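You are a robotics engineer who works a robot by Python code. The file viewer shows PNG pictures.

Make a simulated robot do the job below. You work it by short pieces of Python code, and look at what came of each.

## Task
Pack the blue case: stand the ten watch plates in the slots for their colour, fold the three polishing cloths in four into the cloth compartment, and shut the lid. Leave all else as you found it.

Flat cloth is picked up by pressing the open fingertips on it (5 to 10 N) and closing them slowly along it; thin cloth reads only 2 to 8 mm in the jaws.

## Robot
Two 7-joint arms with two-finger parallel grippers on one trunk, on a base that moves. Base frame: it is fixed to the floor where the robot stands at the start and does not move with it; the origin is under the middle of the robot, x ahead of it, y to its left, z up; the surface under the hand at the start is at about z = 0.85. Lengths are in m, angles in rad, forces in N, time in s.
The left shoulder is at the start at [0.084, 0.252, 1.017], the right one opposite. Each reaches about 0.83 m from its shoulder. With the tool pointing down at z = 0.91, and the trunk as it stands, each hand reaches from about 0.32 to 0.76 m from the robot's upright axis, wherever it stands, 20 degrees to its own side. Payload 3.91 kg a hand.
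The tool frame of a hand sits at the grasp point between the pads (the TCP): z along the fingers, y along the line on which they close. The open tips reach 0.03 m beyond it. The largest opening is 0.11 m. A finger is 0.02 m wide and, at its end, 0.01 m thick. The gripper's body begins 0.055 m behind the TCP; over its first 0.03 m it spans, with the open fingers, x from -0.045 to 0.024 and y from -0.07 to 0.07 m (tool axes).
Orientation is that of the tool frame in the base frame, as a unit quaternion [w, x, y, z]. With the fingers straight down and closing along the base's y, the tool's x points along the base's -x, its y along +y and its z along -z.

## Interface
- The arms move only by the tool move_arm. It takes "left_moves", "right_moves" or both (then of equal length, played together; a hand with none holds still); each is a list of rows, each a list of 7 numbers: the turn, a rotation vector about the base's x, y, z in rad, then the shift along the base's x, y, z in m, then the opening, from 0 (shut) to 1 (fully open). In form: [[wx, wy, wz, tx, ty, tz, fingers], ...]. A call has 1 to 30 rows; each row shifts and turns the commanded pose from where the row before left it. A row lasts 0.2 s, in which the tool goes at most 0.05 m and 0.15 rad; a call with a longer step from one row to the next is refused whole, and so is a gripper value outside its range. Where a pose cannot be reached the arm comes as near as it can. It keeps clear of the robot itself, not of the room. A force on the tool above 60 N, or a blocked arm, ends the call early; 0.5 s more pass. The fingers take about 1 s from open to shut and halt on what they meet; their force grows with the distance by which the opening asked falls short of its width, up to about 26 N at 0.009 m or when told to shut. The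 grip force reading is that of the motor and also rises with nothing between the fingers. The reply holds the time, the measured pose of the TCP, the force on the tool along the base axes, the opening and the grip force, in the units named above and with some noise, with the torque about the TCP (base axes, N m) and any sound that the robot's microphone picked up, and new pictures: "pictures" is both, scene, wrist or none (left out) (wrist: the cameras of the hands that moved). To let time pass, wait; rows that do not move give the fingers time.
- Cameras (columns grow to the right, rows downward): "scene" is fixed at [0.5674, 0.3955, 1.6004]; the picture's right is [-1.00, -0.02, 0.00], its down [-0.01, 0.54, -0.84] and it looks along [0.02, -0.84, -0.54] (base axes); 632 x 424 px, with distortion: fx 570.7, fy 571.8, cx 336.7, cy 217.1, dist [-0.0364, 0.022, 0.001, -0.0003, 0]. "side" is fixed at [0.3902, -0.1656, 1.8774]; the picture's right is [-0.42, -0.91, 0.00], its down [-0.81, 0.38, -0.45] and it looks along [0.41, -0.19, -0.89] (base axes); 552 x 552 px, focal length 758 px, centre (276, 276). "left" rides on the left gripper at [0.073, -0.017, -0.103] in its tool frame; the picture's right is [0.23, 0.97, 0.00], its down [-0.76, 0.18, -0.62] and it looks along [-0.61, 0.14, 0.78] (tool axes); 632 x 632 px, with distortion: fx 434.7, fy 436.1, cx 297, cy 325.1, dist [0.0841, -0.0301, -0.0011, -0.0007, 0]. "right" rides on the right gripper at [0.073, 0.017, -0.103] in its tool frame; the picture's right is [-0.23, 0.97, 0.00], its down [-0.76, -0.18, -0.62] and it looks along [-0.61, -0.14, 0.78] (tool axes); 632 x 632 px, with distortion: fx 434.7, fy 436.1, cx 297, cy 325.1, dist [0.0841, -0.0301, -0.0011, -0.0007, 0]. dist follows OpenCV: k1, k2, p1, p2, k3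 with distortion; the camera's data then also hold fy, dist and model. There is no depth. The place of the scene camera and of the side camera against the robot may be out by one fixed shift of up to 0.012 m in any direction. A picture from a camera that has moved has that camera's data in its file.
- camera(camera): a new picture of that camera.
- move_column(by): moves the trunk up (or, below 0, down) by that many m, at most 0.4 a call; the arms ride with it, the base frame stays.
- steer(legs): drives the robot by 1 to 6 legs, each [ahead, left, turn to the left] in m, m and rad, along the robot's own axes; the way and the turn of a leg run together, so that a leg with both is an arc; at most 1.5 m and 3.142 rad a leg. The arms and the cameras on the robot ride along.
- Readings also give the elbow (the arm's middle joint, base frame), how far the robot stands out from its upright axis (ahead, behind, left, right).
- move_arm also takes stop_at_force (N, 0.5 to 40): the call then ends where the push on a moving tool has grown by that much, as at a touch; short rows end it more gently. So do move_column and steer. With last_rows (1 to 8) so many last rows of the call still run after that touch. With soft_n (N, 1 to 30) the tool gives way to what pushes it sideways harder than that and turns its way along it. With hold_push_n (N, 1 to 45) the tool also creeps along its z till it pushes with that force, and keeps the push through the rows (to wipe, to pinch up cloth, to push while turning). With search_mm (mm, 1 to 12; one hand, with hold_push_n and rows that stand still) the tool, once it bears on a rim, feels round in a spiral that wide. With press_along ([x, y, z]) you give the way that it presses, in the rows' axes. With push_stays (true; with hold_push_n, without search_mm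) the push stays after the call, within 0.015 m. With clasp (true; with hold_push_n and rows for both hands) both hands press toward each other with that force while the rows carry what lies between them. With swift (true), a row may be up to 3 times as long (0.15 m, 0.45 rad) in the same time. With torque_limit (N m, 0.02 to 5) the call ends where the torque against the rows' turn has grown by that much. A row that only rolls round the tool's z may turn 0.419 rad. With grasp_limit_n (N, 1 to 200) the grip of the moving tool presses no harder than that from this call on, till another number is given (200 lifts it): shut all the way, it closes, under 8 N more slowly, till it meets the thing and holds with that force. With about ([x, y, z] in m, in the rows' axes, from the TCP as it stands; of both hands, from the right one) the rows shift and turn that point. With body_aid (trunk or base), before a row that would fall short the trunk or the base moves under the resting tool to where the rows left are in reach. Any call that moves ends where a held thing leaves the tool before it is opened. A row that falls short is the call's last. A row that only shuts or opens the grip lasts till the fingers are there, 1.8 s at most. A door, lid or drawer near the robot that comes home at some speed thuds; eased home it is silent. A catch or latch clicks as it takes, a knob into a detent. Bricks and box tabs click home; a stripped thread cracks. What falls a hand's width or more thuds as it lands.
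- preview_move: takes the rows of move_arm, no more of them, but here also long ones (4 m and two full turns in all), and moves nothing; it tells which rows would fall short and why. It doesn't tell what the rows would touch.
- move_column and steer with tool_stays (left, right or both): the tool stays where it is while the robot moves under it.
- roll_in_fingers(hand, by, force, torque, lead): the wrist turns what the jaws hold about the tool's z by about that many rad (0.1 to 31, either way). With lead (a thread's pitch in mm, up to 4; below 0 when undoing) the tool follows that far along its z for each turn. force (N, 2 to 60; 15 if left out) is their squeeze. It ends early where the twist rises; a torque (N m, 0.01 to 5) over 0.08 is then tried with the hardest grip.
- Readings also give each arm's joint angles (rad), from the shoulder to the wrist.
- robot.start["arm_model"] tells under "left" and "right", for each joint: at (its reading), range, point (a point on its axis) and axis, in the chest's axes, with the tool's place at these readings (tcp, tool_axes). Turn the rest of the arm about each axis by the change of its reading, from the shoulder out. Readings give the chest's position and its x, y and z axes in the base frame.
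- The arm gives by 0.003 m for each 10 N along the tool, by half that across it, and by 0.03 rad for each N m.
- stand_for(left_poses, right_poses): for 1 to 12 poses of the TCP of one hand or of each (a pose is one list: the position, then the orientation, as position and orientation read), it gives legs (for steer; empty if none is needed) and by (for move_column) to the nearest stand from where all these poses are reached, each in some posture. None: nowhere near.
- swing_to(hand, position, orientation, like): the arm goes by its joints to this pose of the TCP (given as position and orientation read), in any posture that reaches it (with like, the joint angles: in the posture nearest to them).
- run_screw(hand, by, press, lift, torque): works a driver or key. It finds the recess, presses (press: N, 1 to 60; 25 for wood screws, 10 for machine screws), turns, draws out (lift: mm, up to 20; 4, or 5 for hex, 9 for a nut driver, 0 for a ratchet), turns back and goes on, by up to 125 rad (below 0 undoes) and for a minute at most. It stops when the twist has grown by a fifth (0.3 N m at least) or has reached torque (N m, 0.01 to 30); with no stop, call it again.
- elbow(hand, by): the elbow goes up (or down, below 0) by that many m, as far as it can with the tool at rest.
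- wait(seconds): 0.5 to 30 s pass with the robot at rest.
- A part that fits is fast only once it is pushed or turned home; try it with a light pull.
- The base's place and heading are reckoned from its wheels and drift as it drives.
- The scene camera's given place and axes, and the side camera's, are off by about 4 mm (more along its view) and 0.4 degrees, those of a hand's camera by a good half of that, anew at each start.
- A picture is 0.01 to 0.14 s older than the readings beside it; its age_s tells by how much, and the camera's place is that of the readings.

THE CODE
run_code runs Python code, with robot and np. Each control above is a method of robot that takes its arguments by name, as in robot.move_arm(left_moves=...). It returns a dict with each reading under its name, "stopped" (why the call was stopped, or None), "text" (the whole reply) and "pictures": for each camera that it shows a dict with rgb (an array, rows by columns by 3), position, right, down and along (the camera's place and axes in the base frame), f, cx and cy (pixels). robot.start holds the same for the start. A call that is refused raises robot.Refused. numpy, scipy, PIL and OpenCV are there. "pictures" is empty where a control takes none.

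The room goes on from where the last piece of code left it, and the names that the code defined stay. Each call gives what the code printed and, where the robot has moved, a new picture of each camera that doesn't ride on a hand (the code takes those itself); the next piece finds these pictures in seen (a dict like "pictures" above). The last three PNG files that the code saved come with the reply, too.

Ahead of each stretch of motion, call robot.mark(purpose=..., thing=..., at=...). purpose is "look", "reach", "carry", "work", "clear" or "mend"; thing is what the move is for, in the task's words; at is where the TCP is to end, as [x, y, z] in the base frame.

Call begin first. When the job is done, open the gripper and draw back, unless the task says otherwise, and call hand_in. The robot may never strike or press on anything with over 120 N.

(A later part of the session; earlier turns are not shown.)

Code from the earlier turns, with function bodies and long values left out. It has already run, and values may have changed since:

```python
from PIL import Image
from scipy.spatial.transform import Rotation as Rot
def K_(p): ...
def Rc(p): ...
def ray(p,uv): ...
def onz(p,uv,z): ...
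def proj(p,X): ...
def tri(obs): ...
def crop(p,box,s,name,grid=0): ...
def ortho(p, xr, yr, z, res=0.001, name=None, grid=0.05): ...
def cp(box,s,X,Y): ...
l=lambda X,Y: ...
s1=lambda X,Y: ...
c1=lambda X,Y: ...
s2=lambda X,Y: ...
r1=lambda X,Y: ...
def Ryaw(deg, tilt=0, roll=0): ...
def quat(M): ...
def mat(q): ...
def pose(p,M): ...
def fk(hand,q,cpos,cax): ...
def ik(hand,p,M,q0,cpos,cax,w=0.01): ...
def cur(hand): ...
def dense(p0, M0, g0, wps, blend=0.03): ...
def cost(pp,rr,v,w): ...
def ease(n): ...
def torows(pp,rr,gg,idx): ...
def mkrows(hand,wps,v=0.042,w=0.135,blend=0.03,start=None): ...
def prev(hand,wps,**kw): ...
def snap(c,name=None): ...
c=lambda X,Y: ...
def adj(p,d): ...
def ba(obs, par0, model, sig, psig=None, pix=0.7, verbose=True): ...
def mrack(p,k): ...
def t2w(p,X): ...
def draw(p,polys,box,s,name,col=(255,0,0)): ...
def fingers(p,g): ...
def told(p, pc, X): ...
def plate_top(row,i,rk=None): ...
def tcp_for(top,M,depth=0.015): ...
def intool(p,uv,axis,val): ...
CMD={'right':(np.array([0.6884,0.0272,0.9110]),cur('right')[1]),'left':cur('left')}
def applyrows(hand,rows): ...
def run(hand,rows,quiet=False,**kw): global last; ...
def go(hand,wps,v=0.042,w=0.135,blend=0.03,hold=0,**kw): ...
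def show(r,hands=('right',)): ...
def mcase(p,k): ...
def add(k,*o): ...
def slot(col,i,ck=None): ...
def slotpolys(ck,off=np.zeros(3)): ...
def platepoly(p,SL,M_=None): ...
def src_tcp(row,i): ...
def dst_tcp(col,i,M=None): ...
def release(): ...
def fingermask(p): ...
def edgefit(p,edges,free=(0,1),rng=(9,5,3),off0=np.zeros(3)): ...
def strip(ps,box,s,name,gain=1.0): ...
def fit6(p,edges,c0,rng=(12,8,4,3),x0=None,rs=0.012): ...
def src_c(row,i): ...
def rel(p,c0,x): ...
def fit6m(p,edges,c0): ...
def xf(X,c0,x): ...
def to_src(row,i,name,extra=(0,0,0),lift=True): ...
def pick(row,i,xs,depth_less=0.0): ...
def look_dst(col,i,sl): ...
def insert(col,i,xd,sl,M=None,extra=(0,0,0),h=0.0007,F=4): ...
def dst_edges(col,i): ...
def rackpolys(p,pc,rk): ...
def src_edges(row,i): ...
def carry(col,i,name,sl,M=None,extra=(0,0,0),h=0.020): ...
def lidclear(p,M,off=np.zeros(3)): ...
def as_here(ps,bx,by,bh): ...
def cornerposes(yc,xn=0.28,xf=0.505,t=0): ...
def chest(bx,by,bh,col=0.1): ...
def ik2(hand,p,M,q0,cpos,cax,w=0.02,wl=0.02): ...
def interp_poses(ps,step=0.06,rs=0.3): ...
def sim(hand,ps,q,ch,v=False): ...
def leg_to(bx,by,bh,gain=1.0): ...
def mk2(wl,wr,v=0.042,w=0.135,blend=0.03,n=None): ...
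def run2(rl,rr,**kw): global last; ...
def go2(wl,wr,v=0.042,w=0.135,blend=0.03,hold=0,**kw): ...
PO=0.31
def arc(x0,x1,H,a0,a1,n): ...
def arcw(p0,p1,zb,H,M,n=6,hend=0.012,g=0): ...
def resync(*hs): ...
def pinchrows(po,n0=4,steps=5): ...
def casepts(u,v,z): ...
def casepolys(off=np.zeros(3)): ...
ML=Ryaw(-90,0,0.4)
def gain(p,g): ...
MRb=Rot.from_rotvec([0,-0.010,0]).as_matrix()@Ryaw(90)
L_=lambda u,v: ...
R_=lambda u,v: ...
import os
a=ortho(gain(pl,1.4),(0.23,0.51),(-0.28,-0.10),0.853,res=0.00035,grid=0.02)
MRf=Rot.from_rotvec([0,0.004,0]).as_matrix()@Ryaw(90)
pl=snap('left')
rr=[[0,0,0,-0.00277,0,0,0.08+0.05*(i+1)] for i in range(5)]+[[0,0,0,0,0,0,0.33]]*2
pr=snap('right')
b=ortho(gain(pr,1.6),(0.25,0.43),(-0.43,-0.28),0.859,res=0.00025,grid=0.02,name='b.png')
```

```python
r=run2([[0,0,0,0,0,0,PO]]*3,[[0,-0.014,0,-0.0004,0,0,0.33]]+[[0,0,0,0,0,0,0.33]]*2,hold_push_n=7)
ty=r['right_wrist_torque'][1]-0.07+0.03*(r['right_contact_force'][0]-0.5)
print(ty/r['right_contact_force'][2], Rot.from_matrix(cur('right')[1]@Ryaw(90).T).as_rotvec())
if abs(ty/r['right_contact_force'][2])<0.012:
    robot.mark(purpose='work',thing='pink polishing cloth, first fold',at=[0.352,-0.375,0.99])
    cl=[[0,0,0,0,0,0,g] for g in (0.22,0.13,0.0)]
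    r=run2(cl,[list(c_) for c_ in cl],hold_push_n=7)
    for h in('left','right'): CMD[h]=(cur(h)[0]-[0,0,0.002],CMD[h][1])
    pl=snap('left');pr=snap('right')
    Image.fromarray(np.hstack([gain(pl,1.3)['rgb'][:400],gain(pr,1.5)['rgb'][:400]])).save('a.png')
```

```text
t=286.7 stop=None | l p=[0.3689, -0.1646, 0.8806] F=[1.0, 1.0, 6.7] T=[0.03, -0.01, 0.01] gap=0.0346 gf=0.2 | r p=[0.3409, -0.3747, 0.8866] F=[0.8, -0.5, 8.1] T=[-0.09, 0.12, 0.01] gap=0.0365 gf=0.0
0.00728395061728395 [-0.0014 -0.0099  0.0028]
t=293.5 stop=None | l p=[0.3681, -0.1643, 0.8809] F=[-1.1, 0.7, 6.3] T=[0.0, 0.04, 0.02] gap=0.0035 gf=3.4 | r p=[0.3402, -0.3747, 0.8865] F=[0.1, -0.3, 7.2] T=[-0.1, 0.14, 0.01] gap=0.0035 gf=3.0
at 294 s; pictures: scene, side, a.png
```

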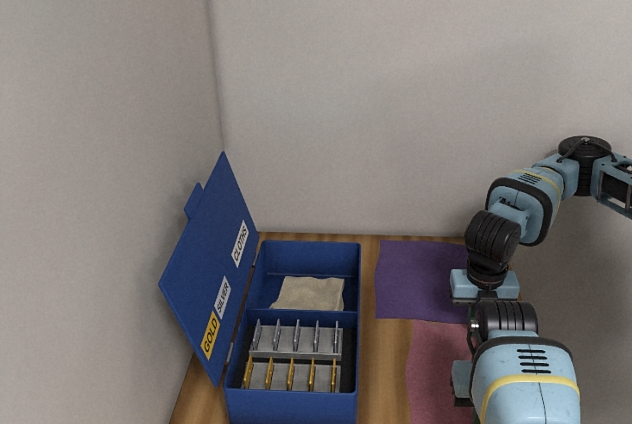

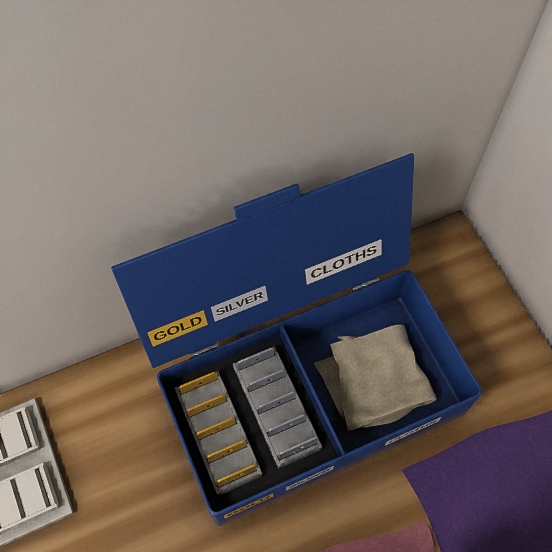

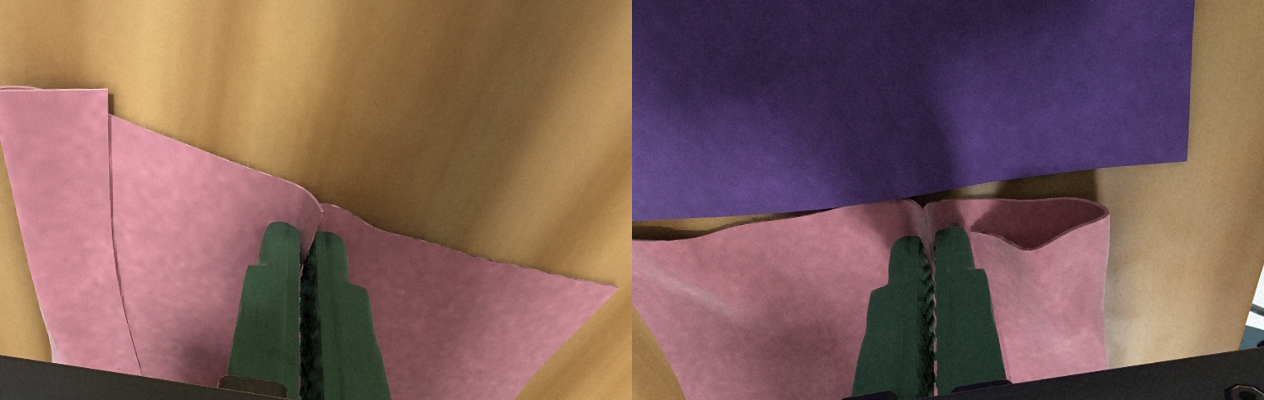

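```python
r=run2([[0,0,0,0,0,0.002,0]]*2,[[0,0,0,0,0,0.002,0]]*2)
r=go2([([0.364,-0.161,0.93],ML,0),([0.347,-0.150,1.012],ML,0)],[([0.342,-0.371,0.936],MRb,0),([0.345,-0.361,1.018],MRb,0)],v=0.022,hold=2)
print(r['right_elbow'])
pl=snap('left');pr=snap('right')
crop(gain(pl,1.5),(190,40,450,320),3,'a.png');crop(gain(pr,1.8),(180,40,440,320),3,'b.png')
Image.fromarray(np.hstack([np.array(Image.open('a.png')),np.array(Image.open('b.png'))])).save('a.png'); os.remove('b.png')
```

```text
t=294.5 stop=None | l p=[0.3691, -0.1643, 0.8812] F=[-0.1, 0.1, 0.3] T=[-0.03, -0.02, 0.01] gap=0.0022 gf=26.1 | r p=[0.3405, -0.3746, 0.887] F=[0.6, 0.4, 0.2] T=[-0.04, 0.08, 0.01] gap=0.0026 gf=25.7
t=296.4 stop=None | l p=[0.3483, -0.1494, 1.0105] F=[0.2, 0.2, -0.3] T=[-0.04, 0.0, 0.01] gap=0.0022 gf=25.9 | r p=[0.3453, -0.3618, 1.0165] F=[0.4, 0.2, -0.4] T=[-0.02, 0.07, 0.01] gap=0.0026 gf=25.9
[0.1489, -0.587, 1.127]
at 297 s; pictures: scene, side, a.png
```

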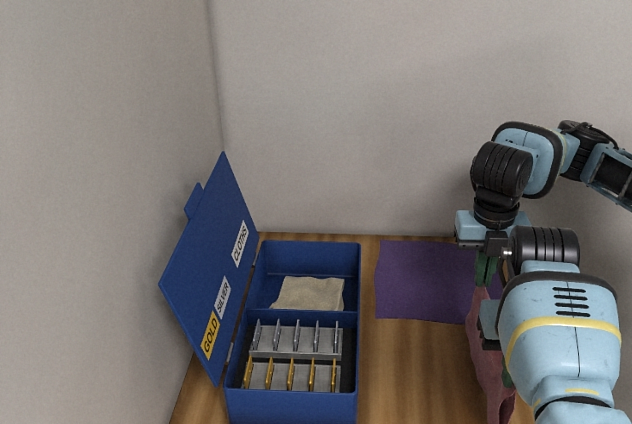

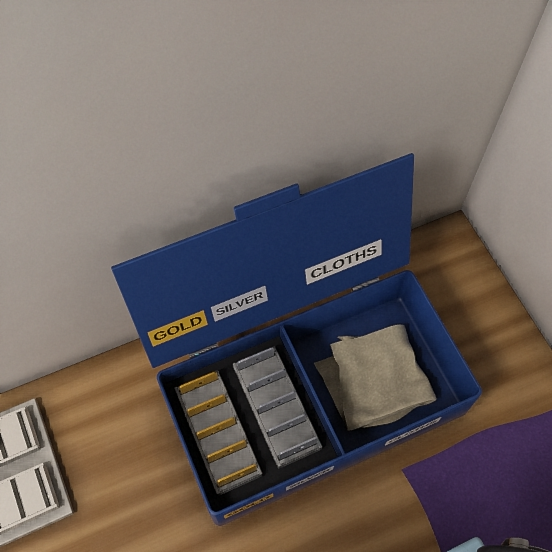

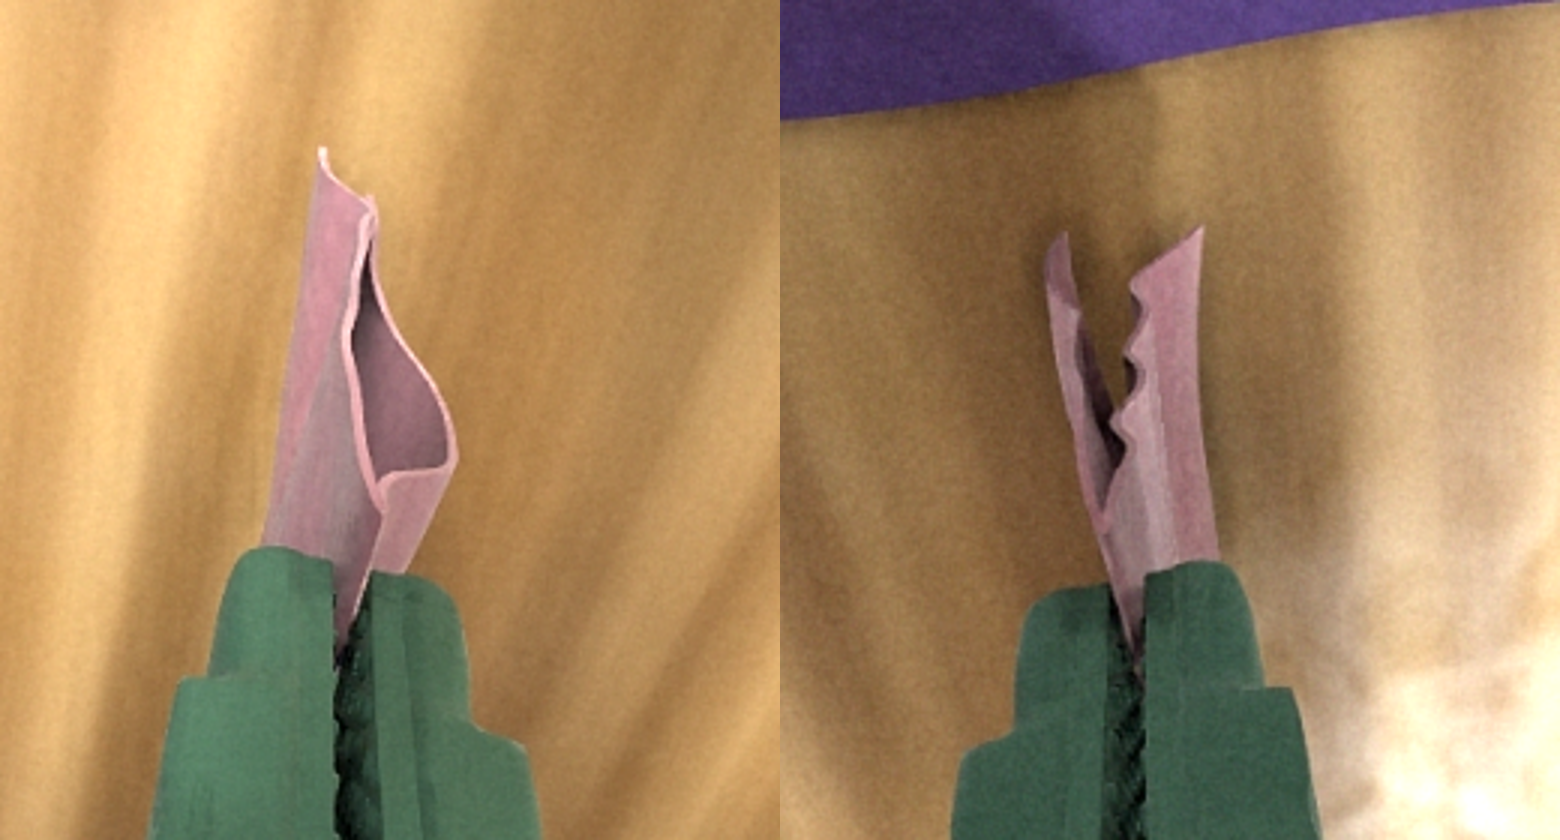

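```python
robot.mark(purpose='work',thing='pink polishing cloth, first fold',at=[0.472,-0.358,0.899])
hl=0.8807;hr=0.8866
pth=[(0.356,0.110),(0.402,0.083),(0.472,0.012)]
r=go2([([x,-0.147,hl+h],ML,0) for x,h in pth],[([x,-0.358,hr+h],MRb,0) for x,h in pth],v=0.014,blend=0.015,hold=1)
pl=snap('left');pr=snap('right')
Image.fromarray(np.hstack([gain(pl,1.3)['rgb'][:400],gain(pr,1.5)['rgb'][:400]])).save('a.png')
a=ortho(gain(pl,1.4),(0.33,0.54),(-0.28,-0.08),0.853,res=0.0003,grid=0.02)
b=ortho(gain(pr,1.6),(0.33,0.54),(-0.41,-0.21),0.859,res=0.0003,grid=0.02)
Image.fromarray(np.hstack([a,b])).save('b.png')
```

```text
t=299.9 stop=None | l p=[0.4726, -0.1471, 0.8911] F=[0.1, 0.2, 0.5] T=[-0.03, -0.01, 0.01] gap=0.0022 gf=26.1 | r p=[0.4727, -0.3587, 0.8964] F=[0.8, 0.5, 0.8] T=[-0.05, 0.09, 0.02] gap=0.0026 gf=26.0
at 300 s; pictures: scene, side, a.png, b.png
```

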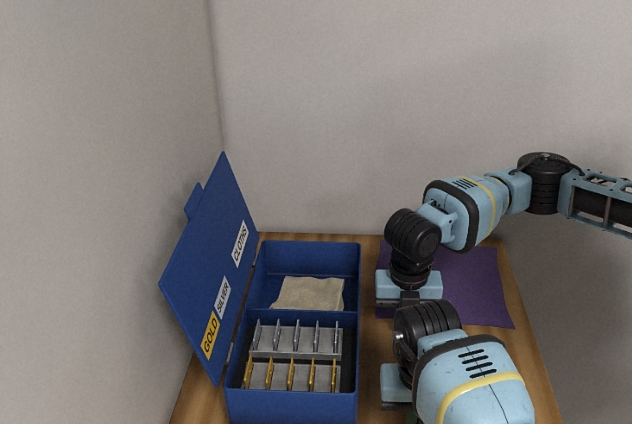

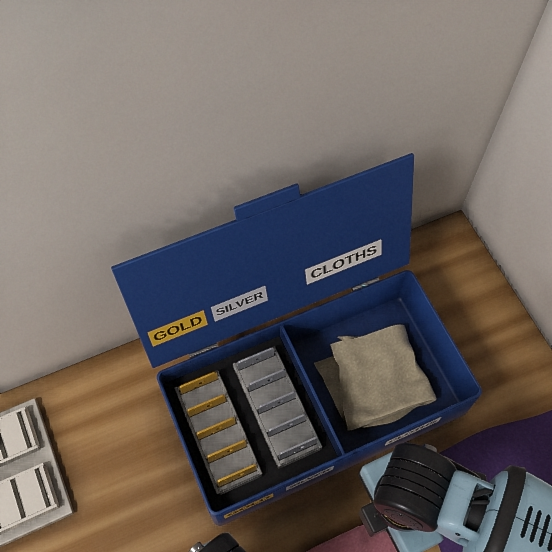

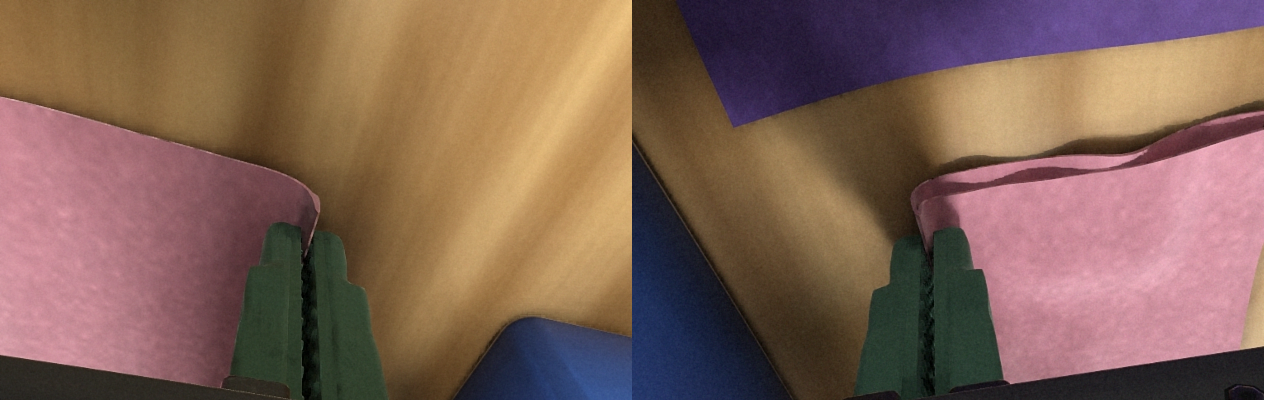

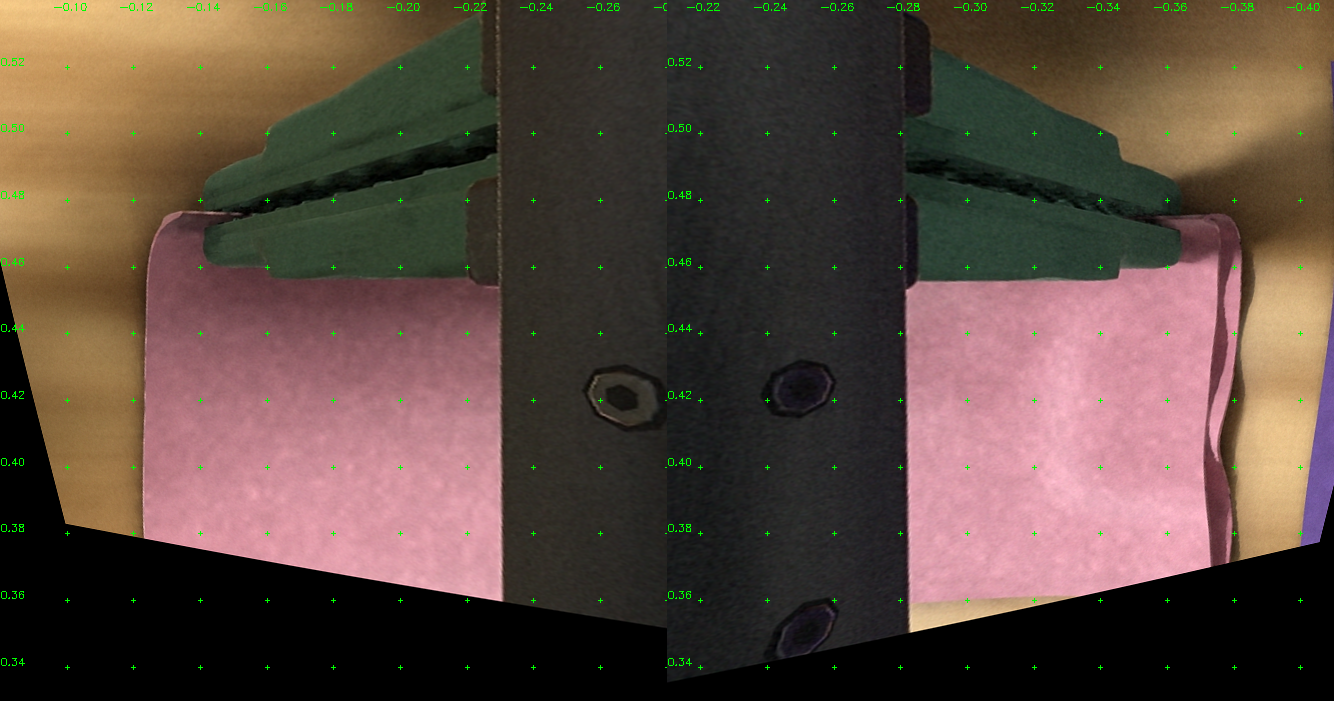

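```python
robot.mark(purpose='clear',thing='pink polishing cloth',at=[0.44,-0.355,0.97])
r=run2([[0,0,0,0,0,0,0.2]],[[0,0,0,0,0,0,0.2]])
r=go2([([0.490,-0.147,0.891],ML,0.2),([0.488,-0.147,0.92],ML,0.25),([0.435,-0.135,0.965],ML,PO)],
      [([0.490,-0.358,0.897],MRb,0.2),([0.488,-0.358,0.926],MRb,0.25),([0.435,-0.358,0.971],MRb,0.42)],v=0.02,blend=0.008,hold=1)
pl=snap('left');pr=snap('right')
Image.fromarray(np.hstack([gain(pl,1.3)['rgb'][:400],gain(pr,1.5)['rgb'][:400]])).save('a.png')
a=ortho(gain(pl,1.4),(0.33,0.54),(-0.28,-0.08),0.853,res=0.0003,grid=0.02)
b=ortho(gain(pr,1.6),(0.33,0.54),(-0.41,-0.21),0.859,res=0.0003,grid=0.02)
Image.fromarray(np.hstack([a,b])).save('b.png')
```

```text
t=300.7 stop=None | l p=[0.4732, -0.1469, 0.8912] F=[0.1, 0.1, -0.1] T=[-0.02, 0.01, 0.0] gap=0.0224 gf=0.2 | r p=[0.4721, -0.3587, 0.8963] F=[0.4, 0.3, 0.0] T=[-0.04, 0.05, 0.01] gap=0.0224 gf=0.0
t=302.6 stop=None | l p=[0.436, -0.1345, 0.9634] F=[0.1, 0.2, 0.1] T=[-0.03, 0.0, 0.01] gap=0.0333 gf=0.0 | r p=[0.4351, -0.3592, 0.9691] F=[0.5, 0.1, -0.1] T=[-0.01, 0.06, 0.01] gap=0.0464 gf=0.0
at 303 s; pictures: scene, side, a.png, b.png
```

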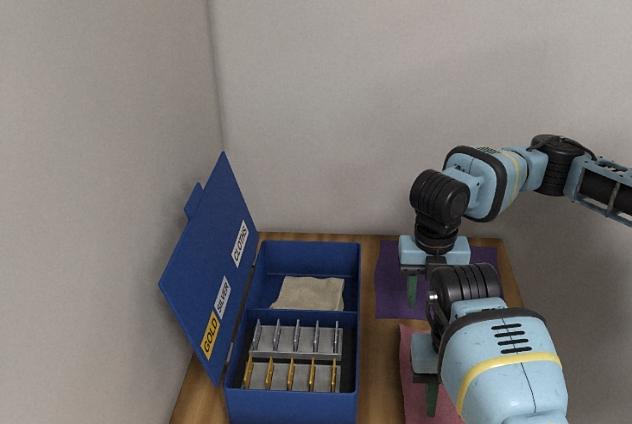

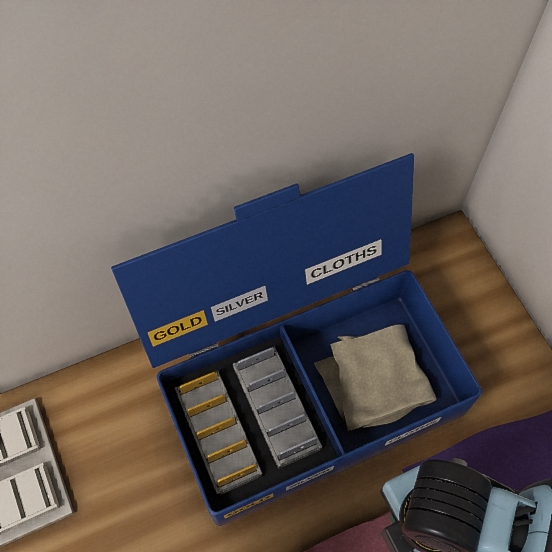

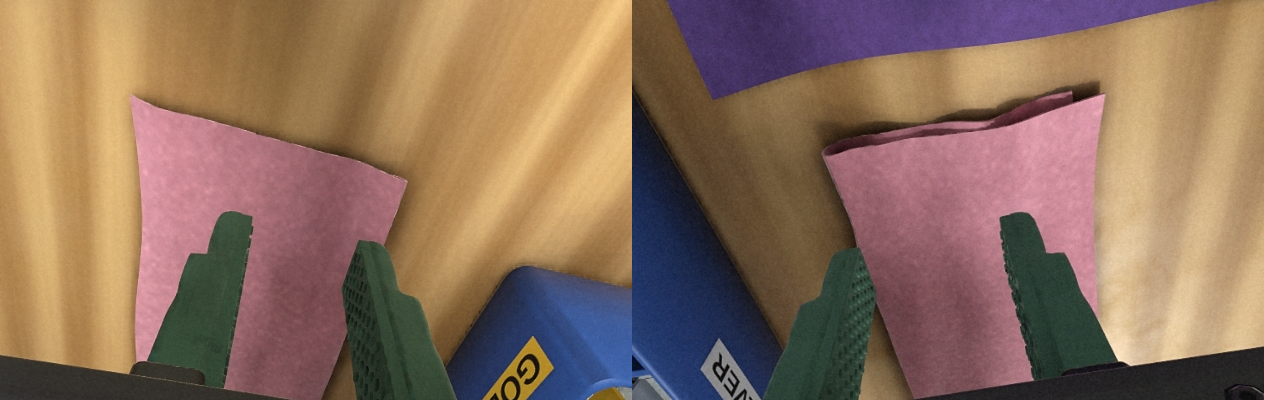

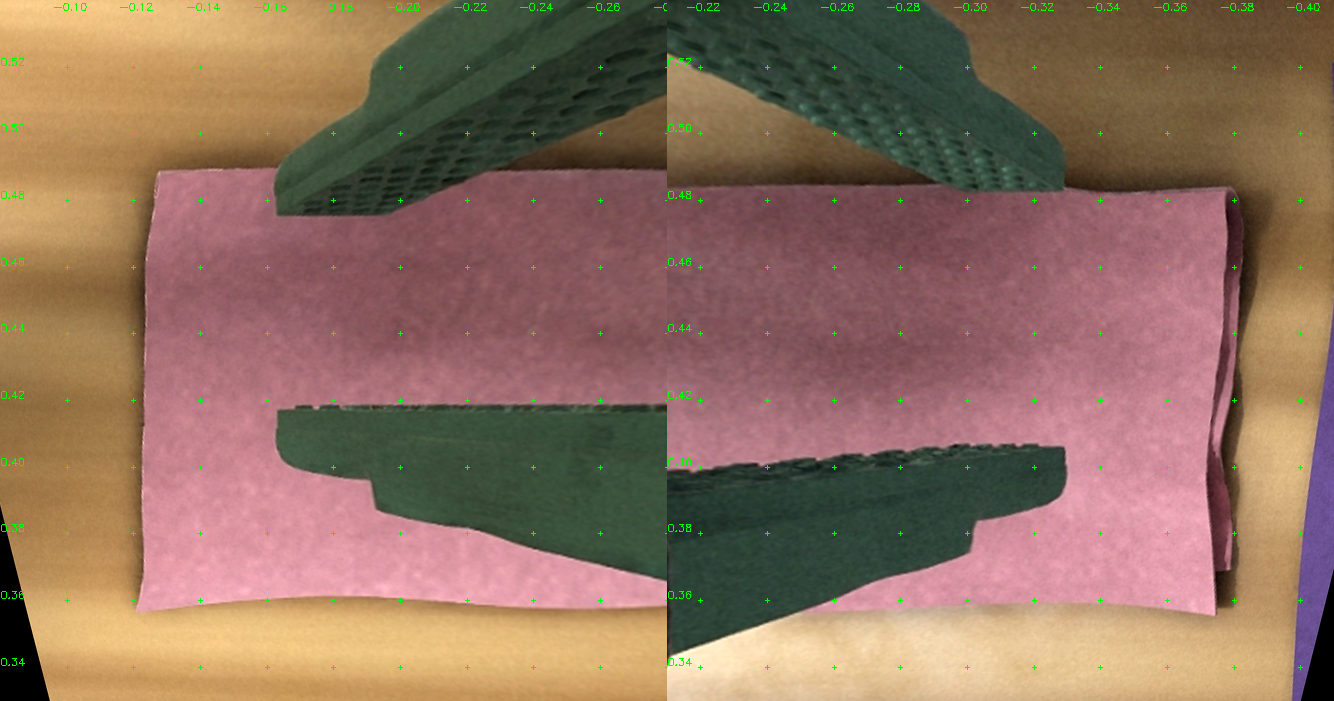

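```python
Mx=lambda a,M: Rot.from_rotvec([a,0,0]).as_matrix()@M
M3=Mx(0.006,Ryaw(0))
robot.mark(purpose='reach',thing='pink polishing cloth, right end',at=[0.420,-0.352,0.889])
r=go2([([0.42,-0.03,1.0],ML,PO),([0.41,0.05,1.01],ML,PO)],[([0.422,-0.353,0.935],Ryaw(15),0.42),([0.420,-0.352,0.905],M3,0.42)],v=0.035,hold=1)
print(r['right_elbow'])
pr=snap('right')
Image.fromarray(gain(pr,1.5)['rgb']).save('a.png')
b=ortho(gain(pr,1.6),(0.34,0.50),(-0.42,-0.26),0.859,res=0.00025,grid=0.02,name='b.png')
```

```text
t=305.9 stop=None | l p=[0.4109, 0.0498, 1.0079] F=[0.1, 0.2, 0.1] T=[-0.03, 0.01, 0.01] gap=0.0333 gf=0.1 | r p=[0.4202, -0.3524, 0.9032] F=[0.4, 0.4, 0.0] T=[-0.05, 0.06, 0.02] gap=0.0464 gf=0.0
[0.19, -0.5599, 1.0889]
at 306 s; pictures: scene, side, a.png, b.png
```

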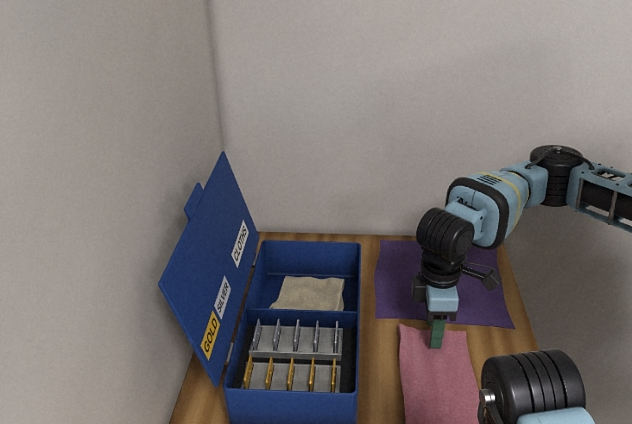

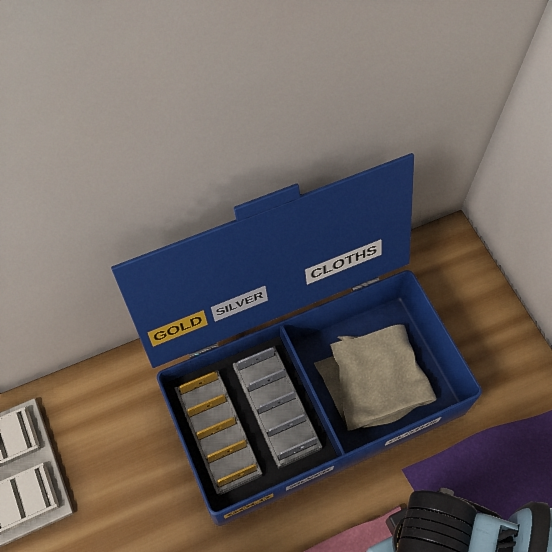

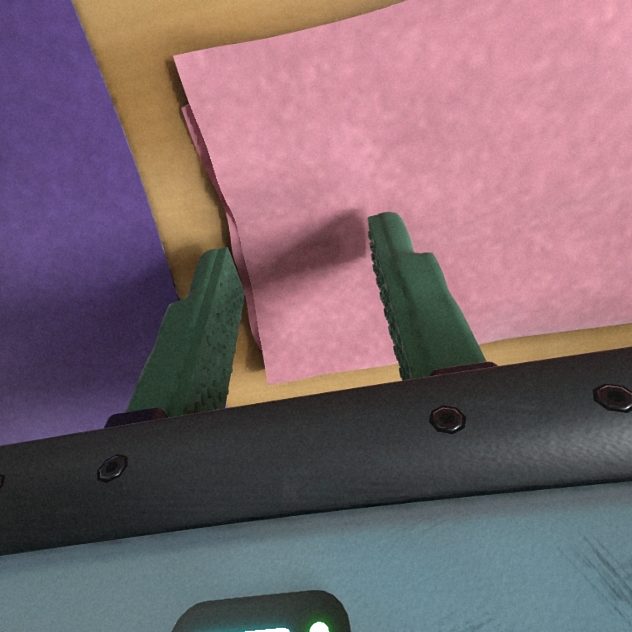

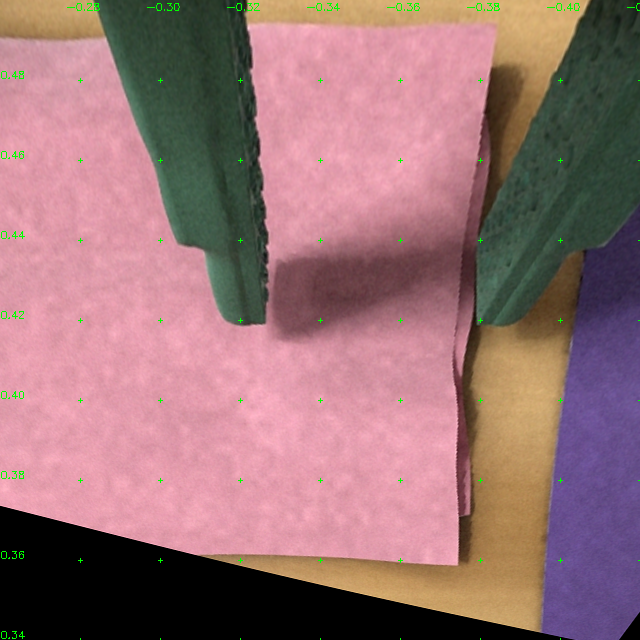

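```python
r=go('right',[([0.421,-0.3505,0.894],M3,0.42)],v=0.02)
r=run('right',[[0,0,0,0,0,0,0.42]]*5,hold_push_n=9)
pr=snap('right')
crop(gain(pr,1.5),(150,130,450,400),3,'a.png')
print(Rot.from_matrix(cur('right')[1]@Ryaw(0).T).as_rotvec())
```

```text
t=306.5 stop=None | r p=[0.4224, -0.3509, 0.8925] F=[0.3, -0.1, 0.1] T=[0.02, 0.04, 0.01] gap=0.0464 gf=0.0
resync [-0.0008  0.0001  0.0057]
t=307.7 stop=None | r p=[0.4218, -0.3506, 0.8883] F=[-1.1, -0.4, 8.9] T=[-0.22, 0.04, -0.01] gap=0.0464 gf=0.1
[ 0.002 -0.004  0.   ]
at 308 s; pictures: scene, side, a.png
```

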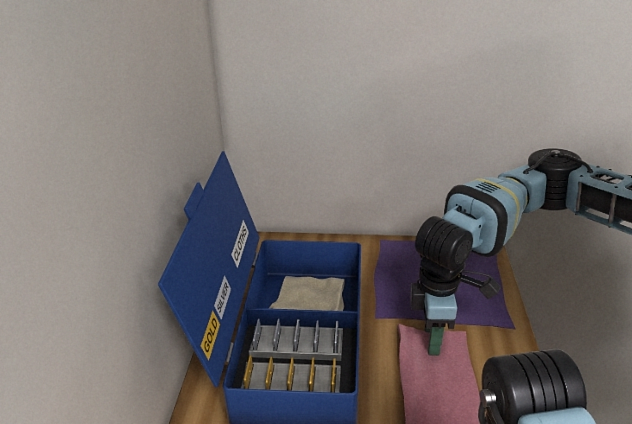

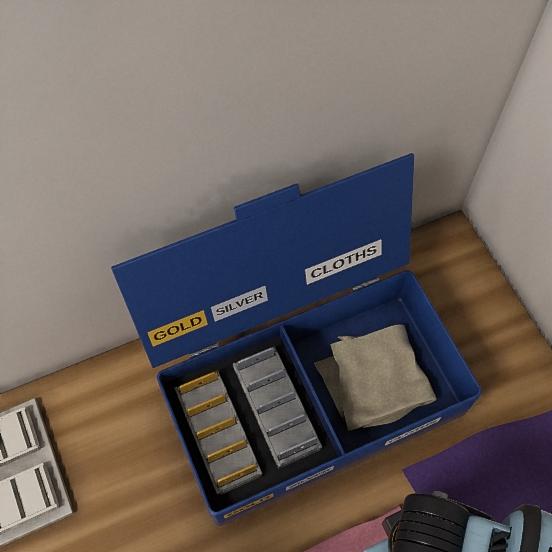

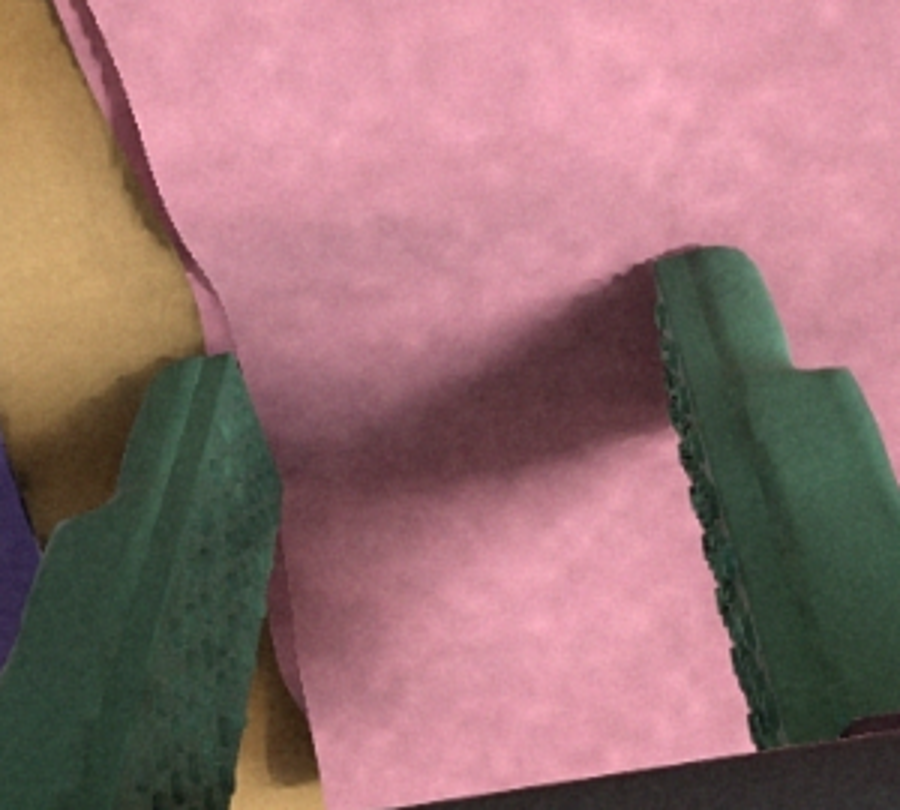

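```python
r=run('right',[[-0.009,0,0,0,0.0003,0,0.42]]+[[0,0,0,0,0,0,0.42]]*2,hold_push_n=9)
ry=(r['right_wrist_torque'][0]+0.02-0.03*(r['right_contact_force'][1]-0.2))/r['right_contact_force'][2]; print(ry)
if abs(ry)<0.013:
    robot.mark(purpose='work',thing='pink polishing cloth, second fold',at=[0.422,-0.17,0.91])
    r=run('right',[[0,0,0,0,0,0,g] for g in (0.31,0.21,0.11,0.0)],hold_push_n=9)
    CMD['right']=(cur('right')[0]-[0,0,0.003],CMD['right'][1])
    pr=snap('right')
    crop(gain(pr,1.5),(150,30,450,400),3,'a.png')
```

```text
resync [-0.0001  0.      0.0001]
t=308.5 stop=None | r p=[0.4219, -0.3503, 0.8882] F=[-0.8, -0.8, 8.6] T=[-0.13, 0.05, 0.01] gap=0.0464 gf=0.2
-0.009302325581395349
resync [-0.0001 -0.001  -0.0004]
t=315.2 stop=None | r p=[0.422, -0.3493, 0.8886] F=[0.4, 1.0, 9.2] T=[0.01, 0.02, 0.01] gap=0.0048 gf=4.7
at 315 s; pictures: scene, side, a.png
```

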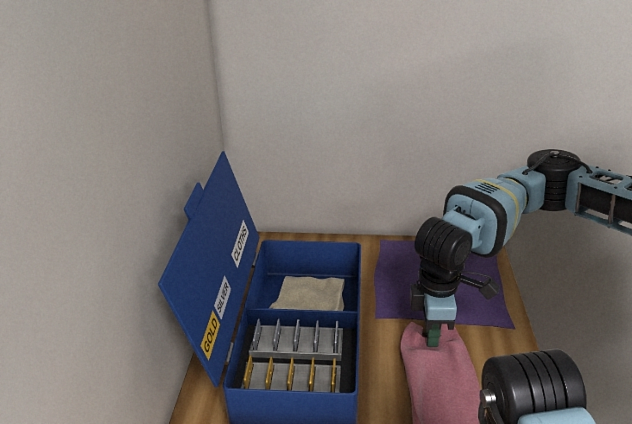

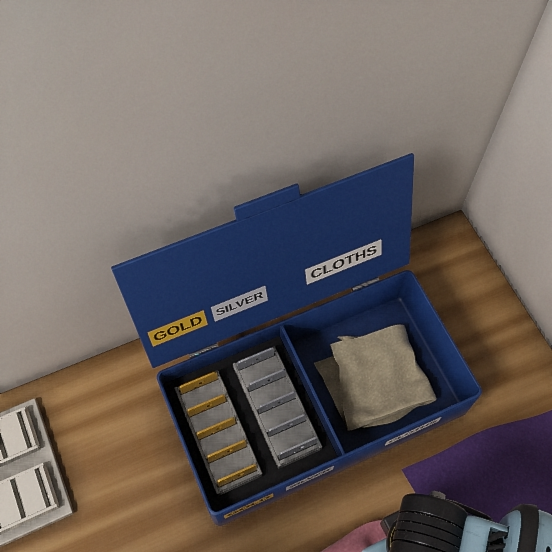

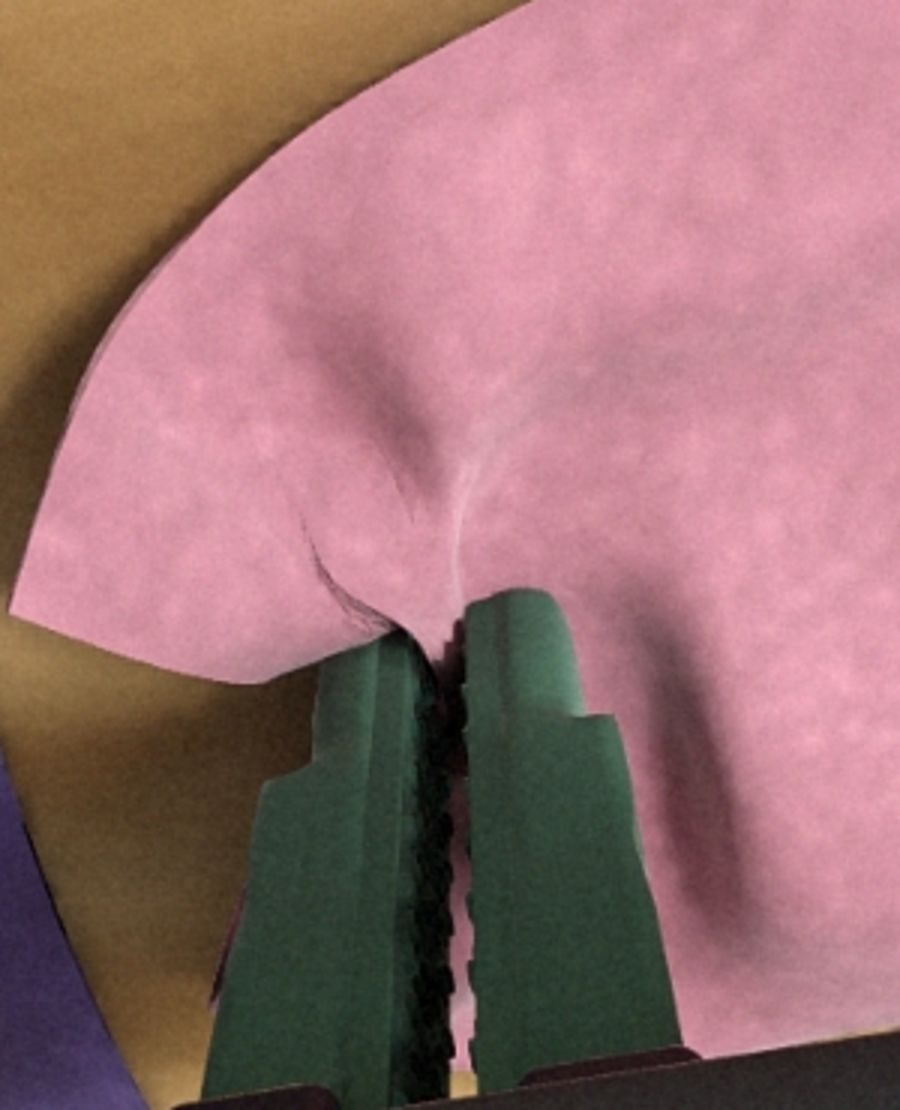

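```python
M3=Ryaw(0)
r=run('right',[[0,0,0,0,0,0.002,0]]*2)
r=go('right',[([0.422,-0.338,0.918],M3,0),([0.422,-0.30,0.952],M3,0),([0.422,-0.258,0.966],M3,0)],v=0.016,blend=0.02,hold=1)
pr=snap('right');pc=snap('scene')
Image.fromarray(gain(pr,1.3)['rgb']).save('a.png')
b=ortho(gain(pr,1.4),(0.33,0.52),(-0.36,-0.08),0.859,res=0.0003,grid=0.02,name='b.png')
crop(gain(pc,1.6),(370,300,520,424),6,'c.png')
```

```text
t=316.3 stop=None | r p=[0.4213, -0.3499, 0.8886] F=[0.6, 0.4, 2.3] T=[0.02, 0.06, 0.0] gap=0.0026 gf=26.2
t=318.5 stop=None | r p=[0.4218, -0.2585, 0.9646] F=[0.3, 0.0, -0.2] T=[0.0, 0.04, 0.0] gap=0.0026 gf=25.9
at 319 s; pictures: scene, side, a.png, b.png, c.png
```

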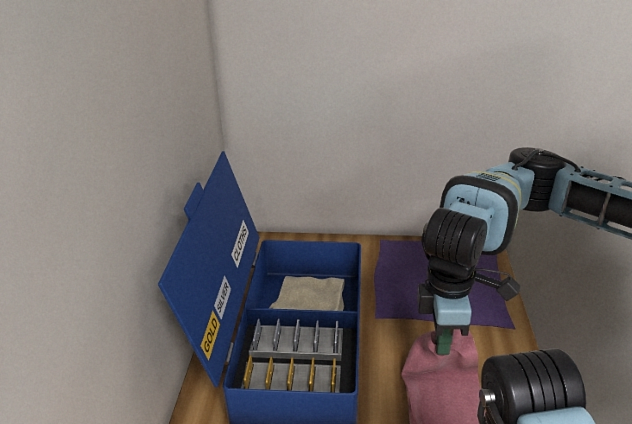

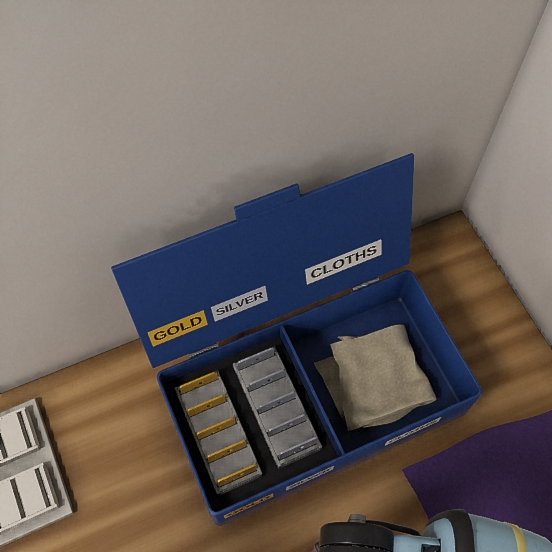

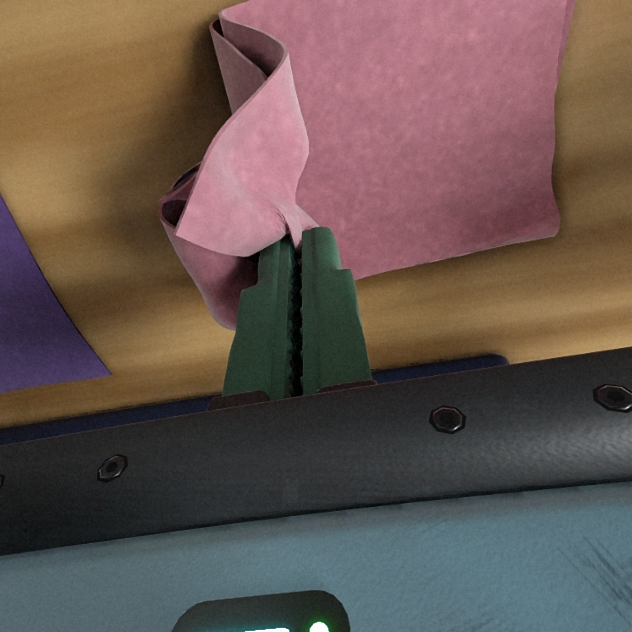

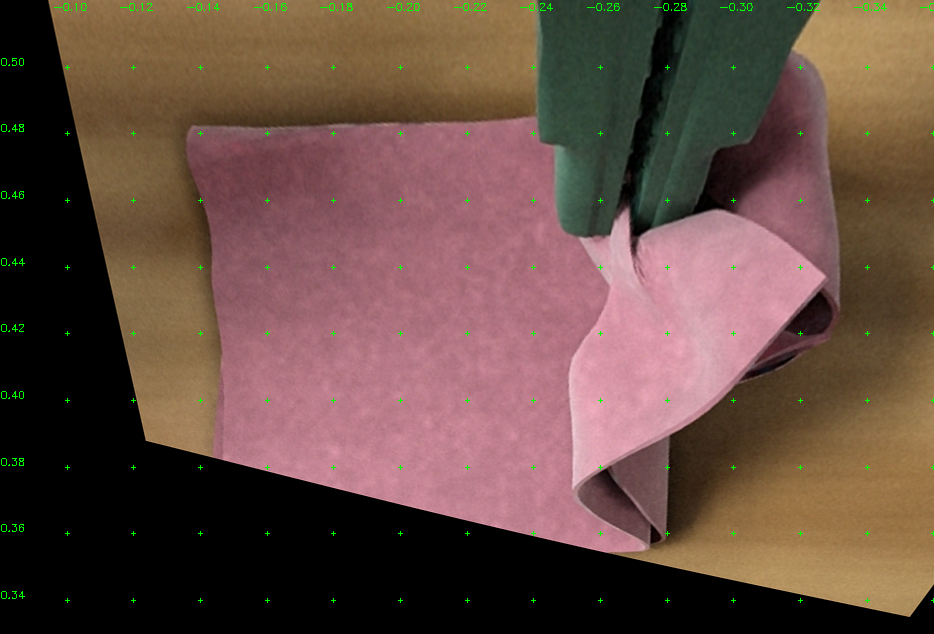

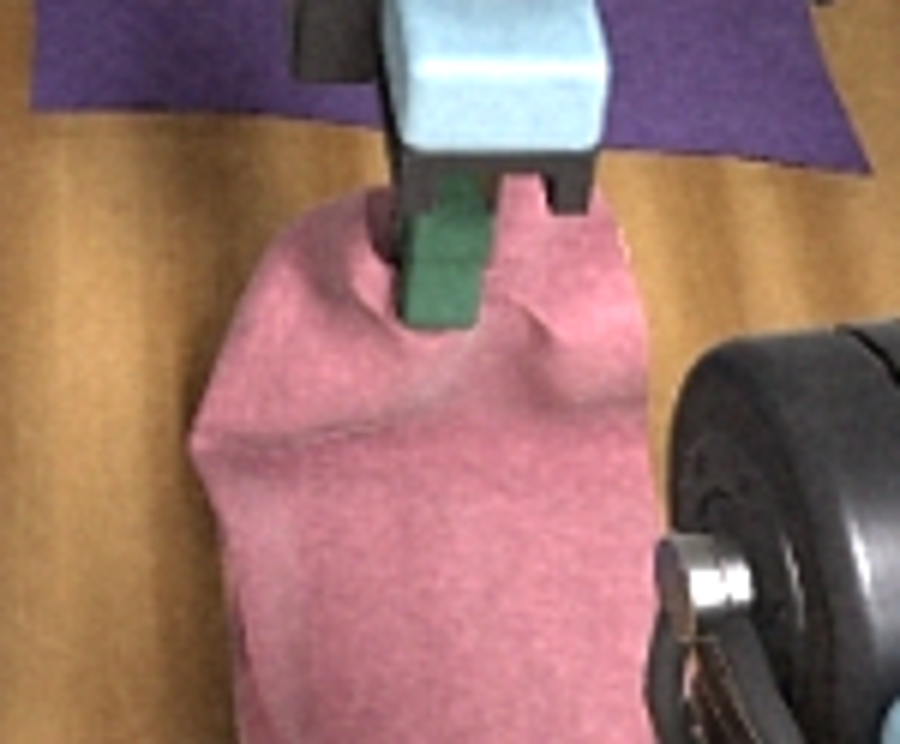

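```python
crop(gain(pr,1.5),(130,0,370,350),3,'a.png')
pl=snap('left'); Image.fromarray(gain(pl,1.3)['rgb']).save('b.png')
```

```text
at 319 s; pictures: a.png, b.png
```

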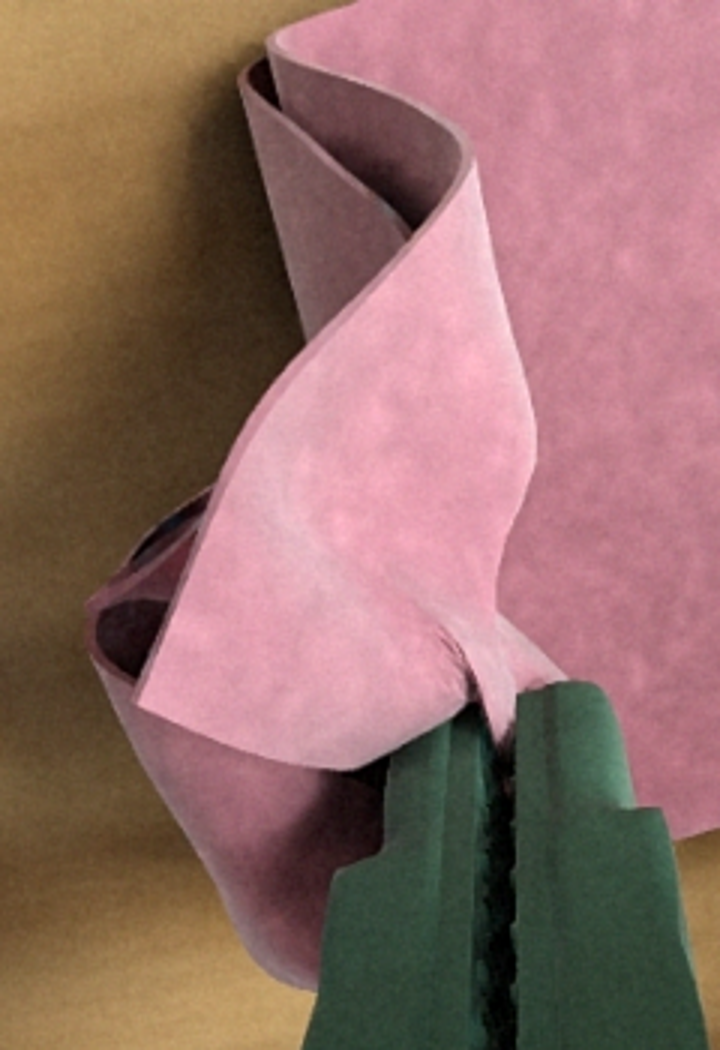

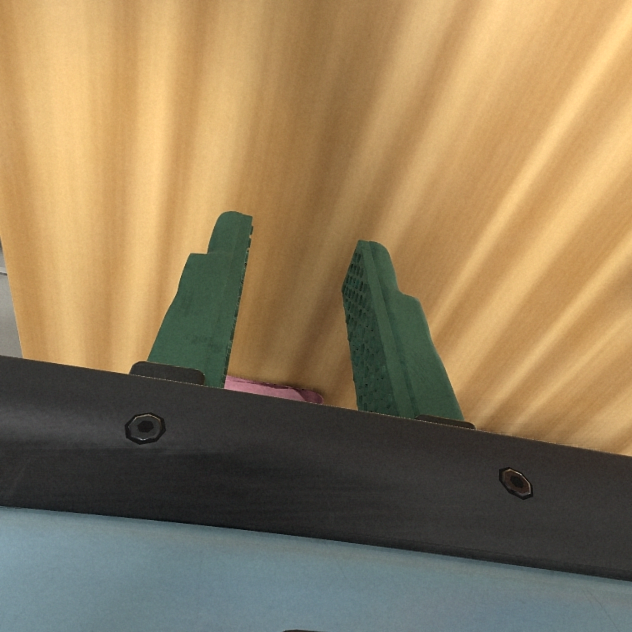

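```python
r=go('right',[([0.420,-0.215,0.938],M3,0),([0.419,-0.191,0.911],M3,0)],v=0.014,blend=0.015,hold=1)
pr=snap('right');pc=snap('scene')
Image.fromarray(gain(pr,1.3)['rgb']).save('a.png')
b=ortho(gain(pr,1.4),(0.33,0.52),(-0.33,-0.08),0.861,res=0.0003,grid=0.02,name='b.png')
crop(gain(pc,1.6),(370,300,520,424),6,'c.png')
```

```text
t=320.5 stop=None | r p=[0.4193, -0.1922, 0.909] F=[0.5, 0.2, -0.2] T=[-0.04, 0.05, 0.01] gap=0.0026 gf=25.8
at 320 s; pictures: scene, side, a.png, b.png, c.png
```

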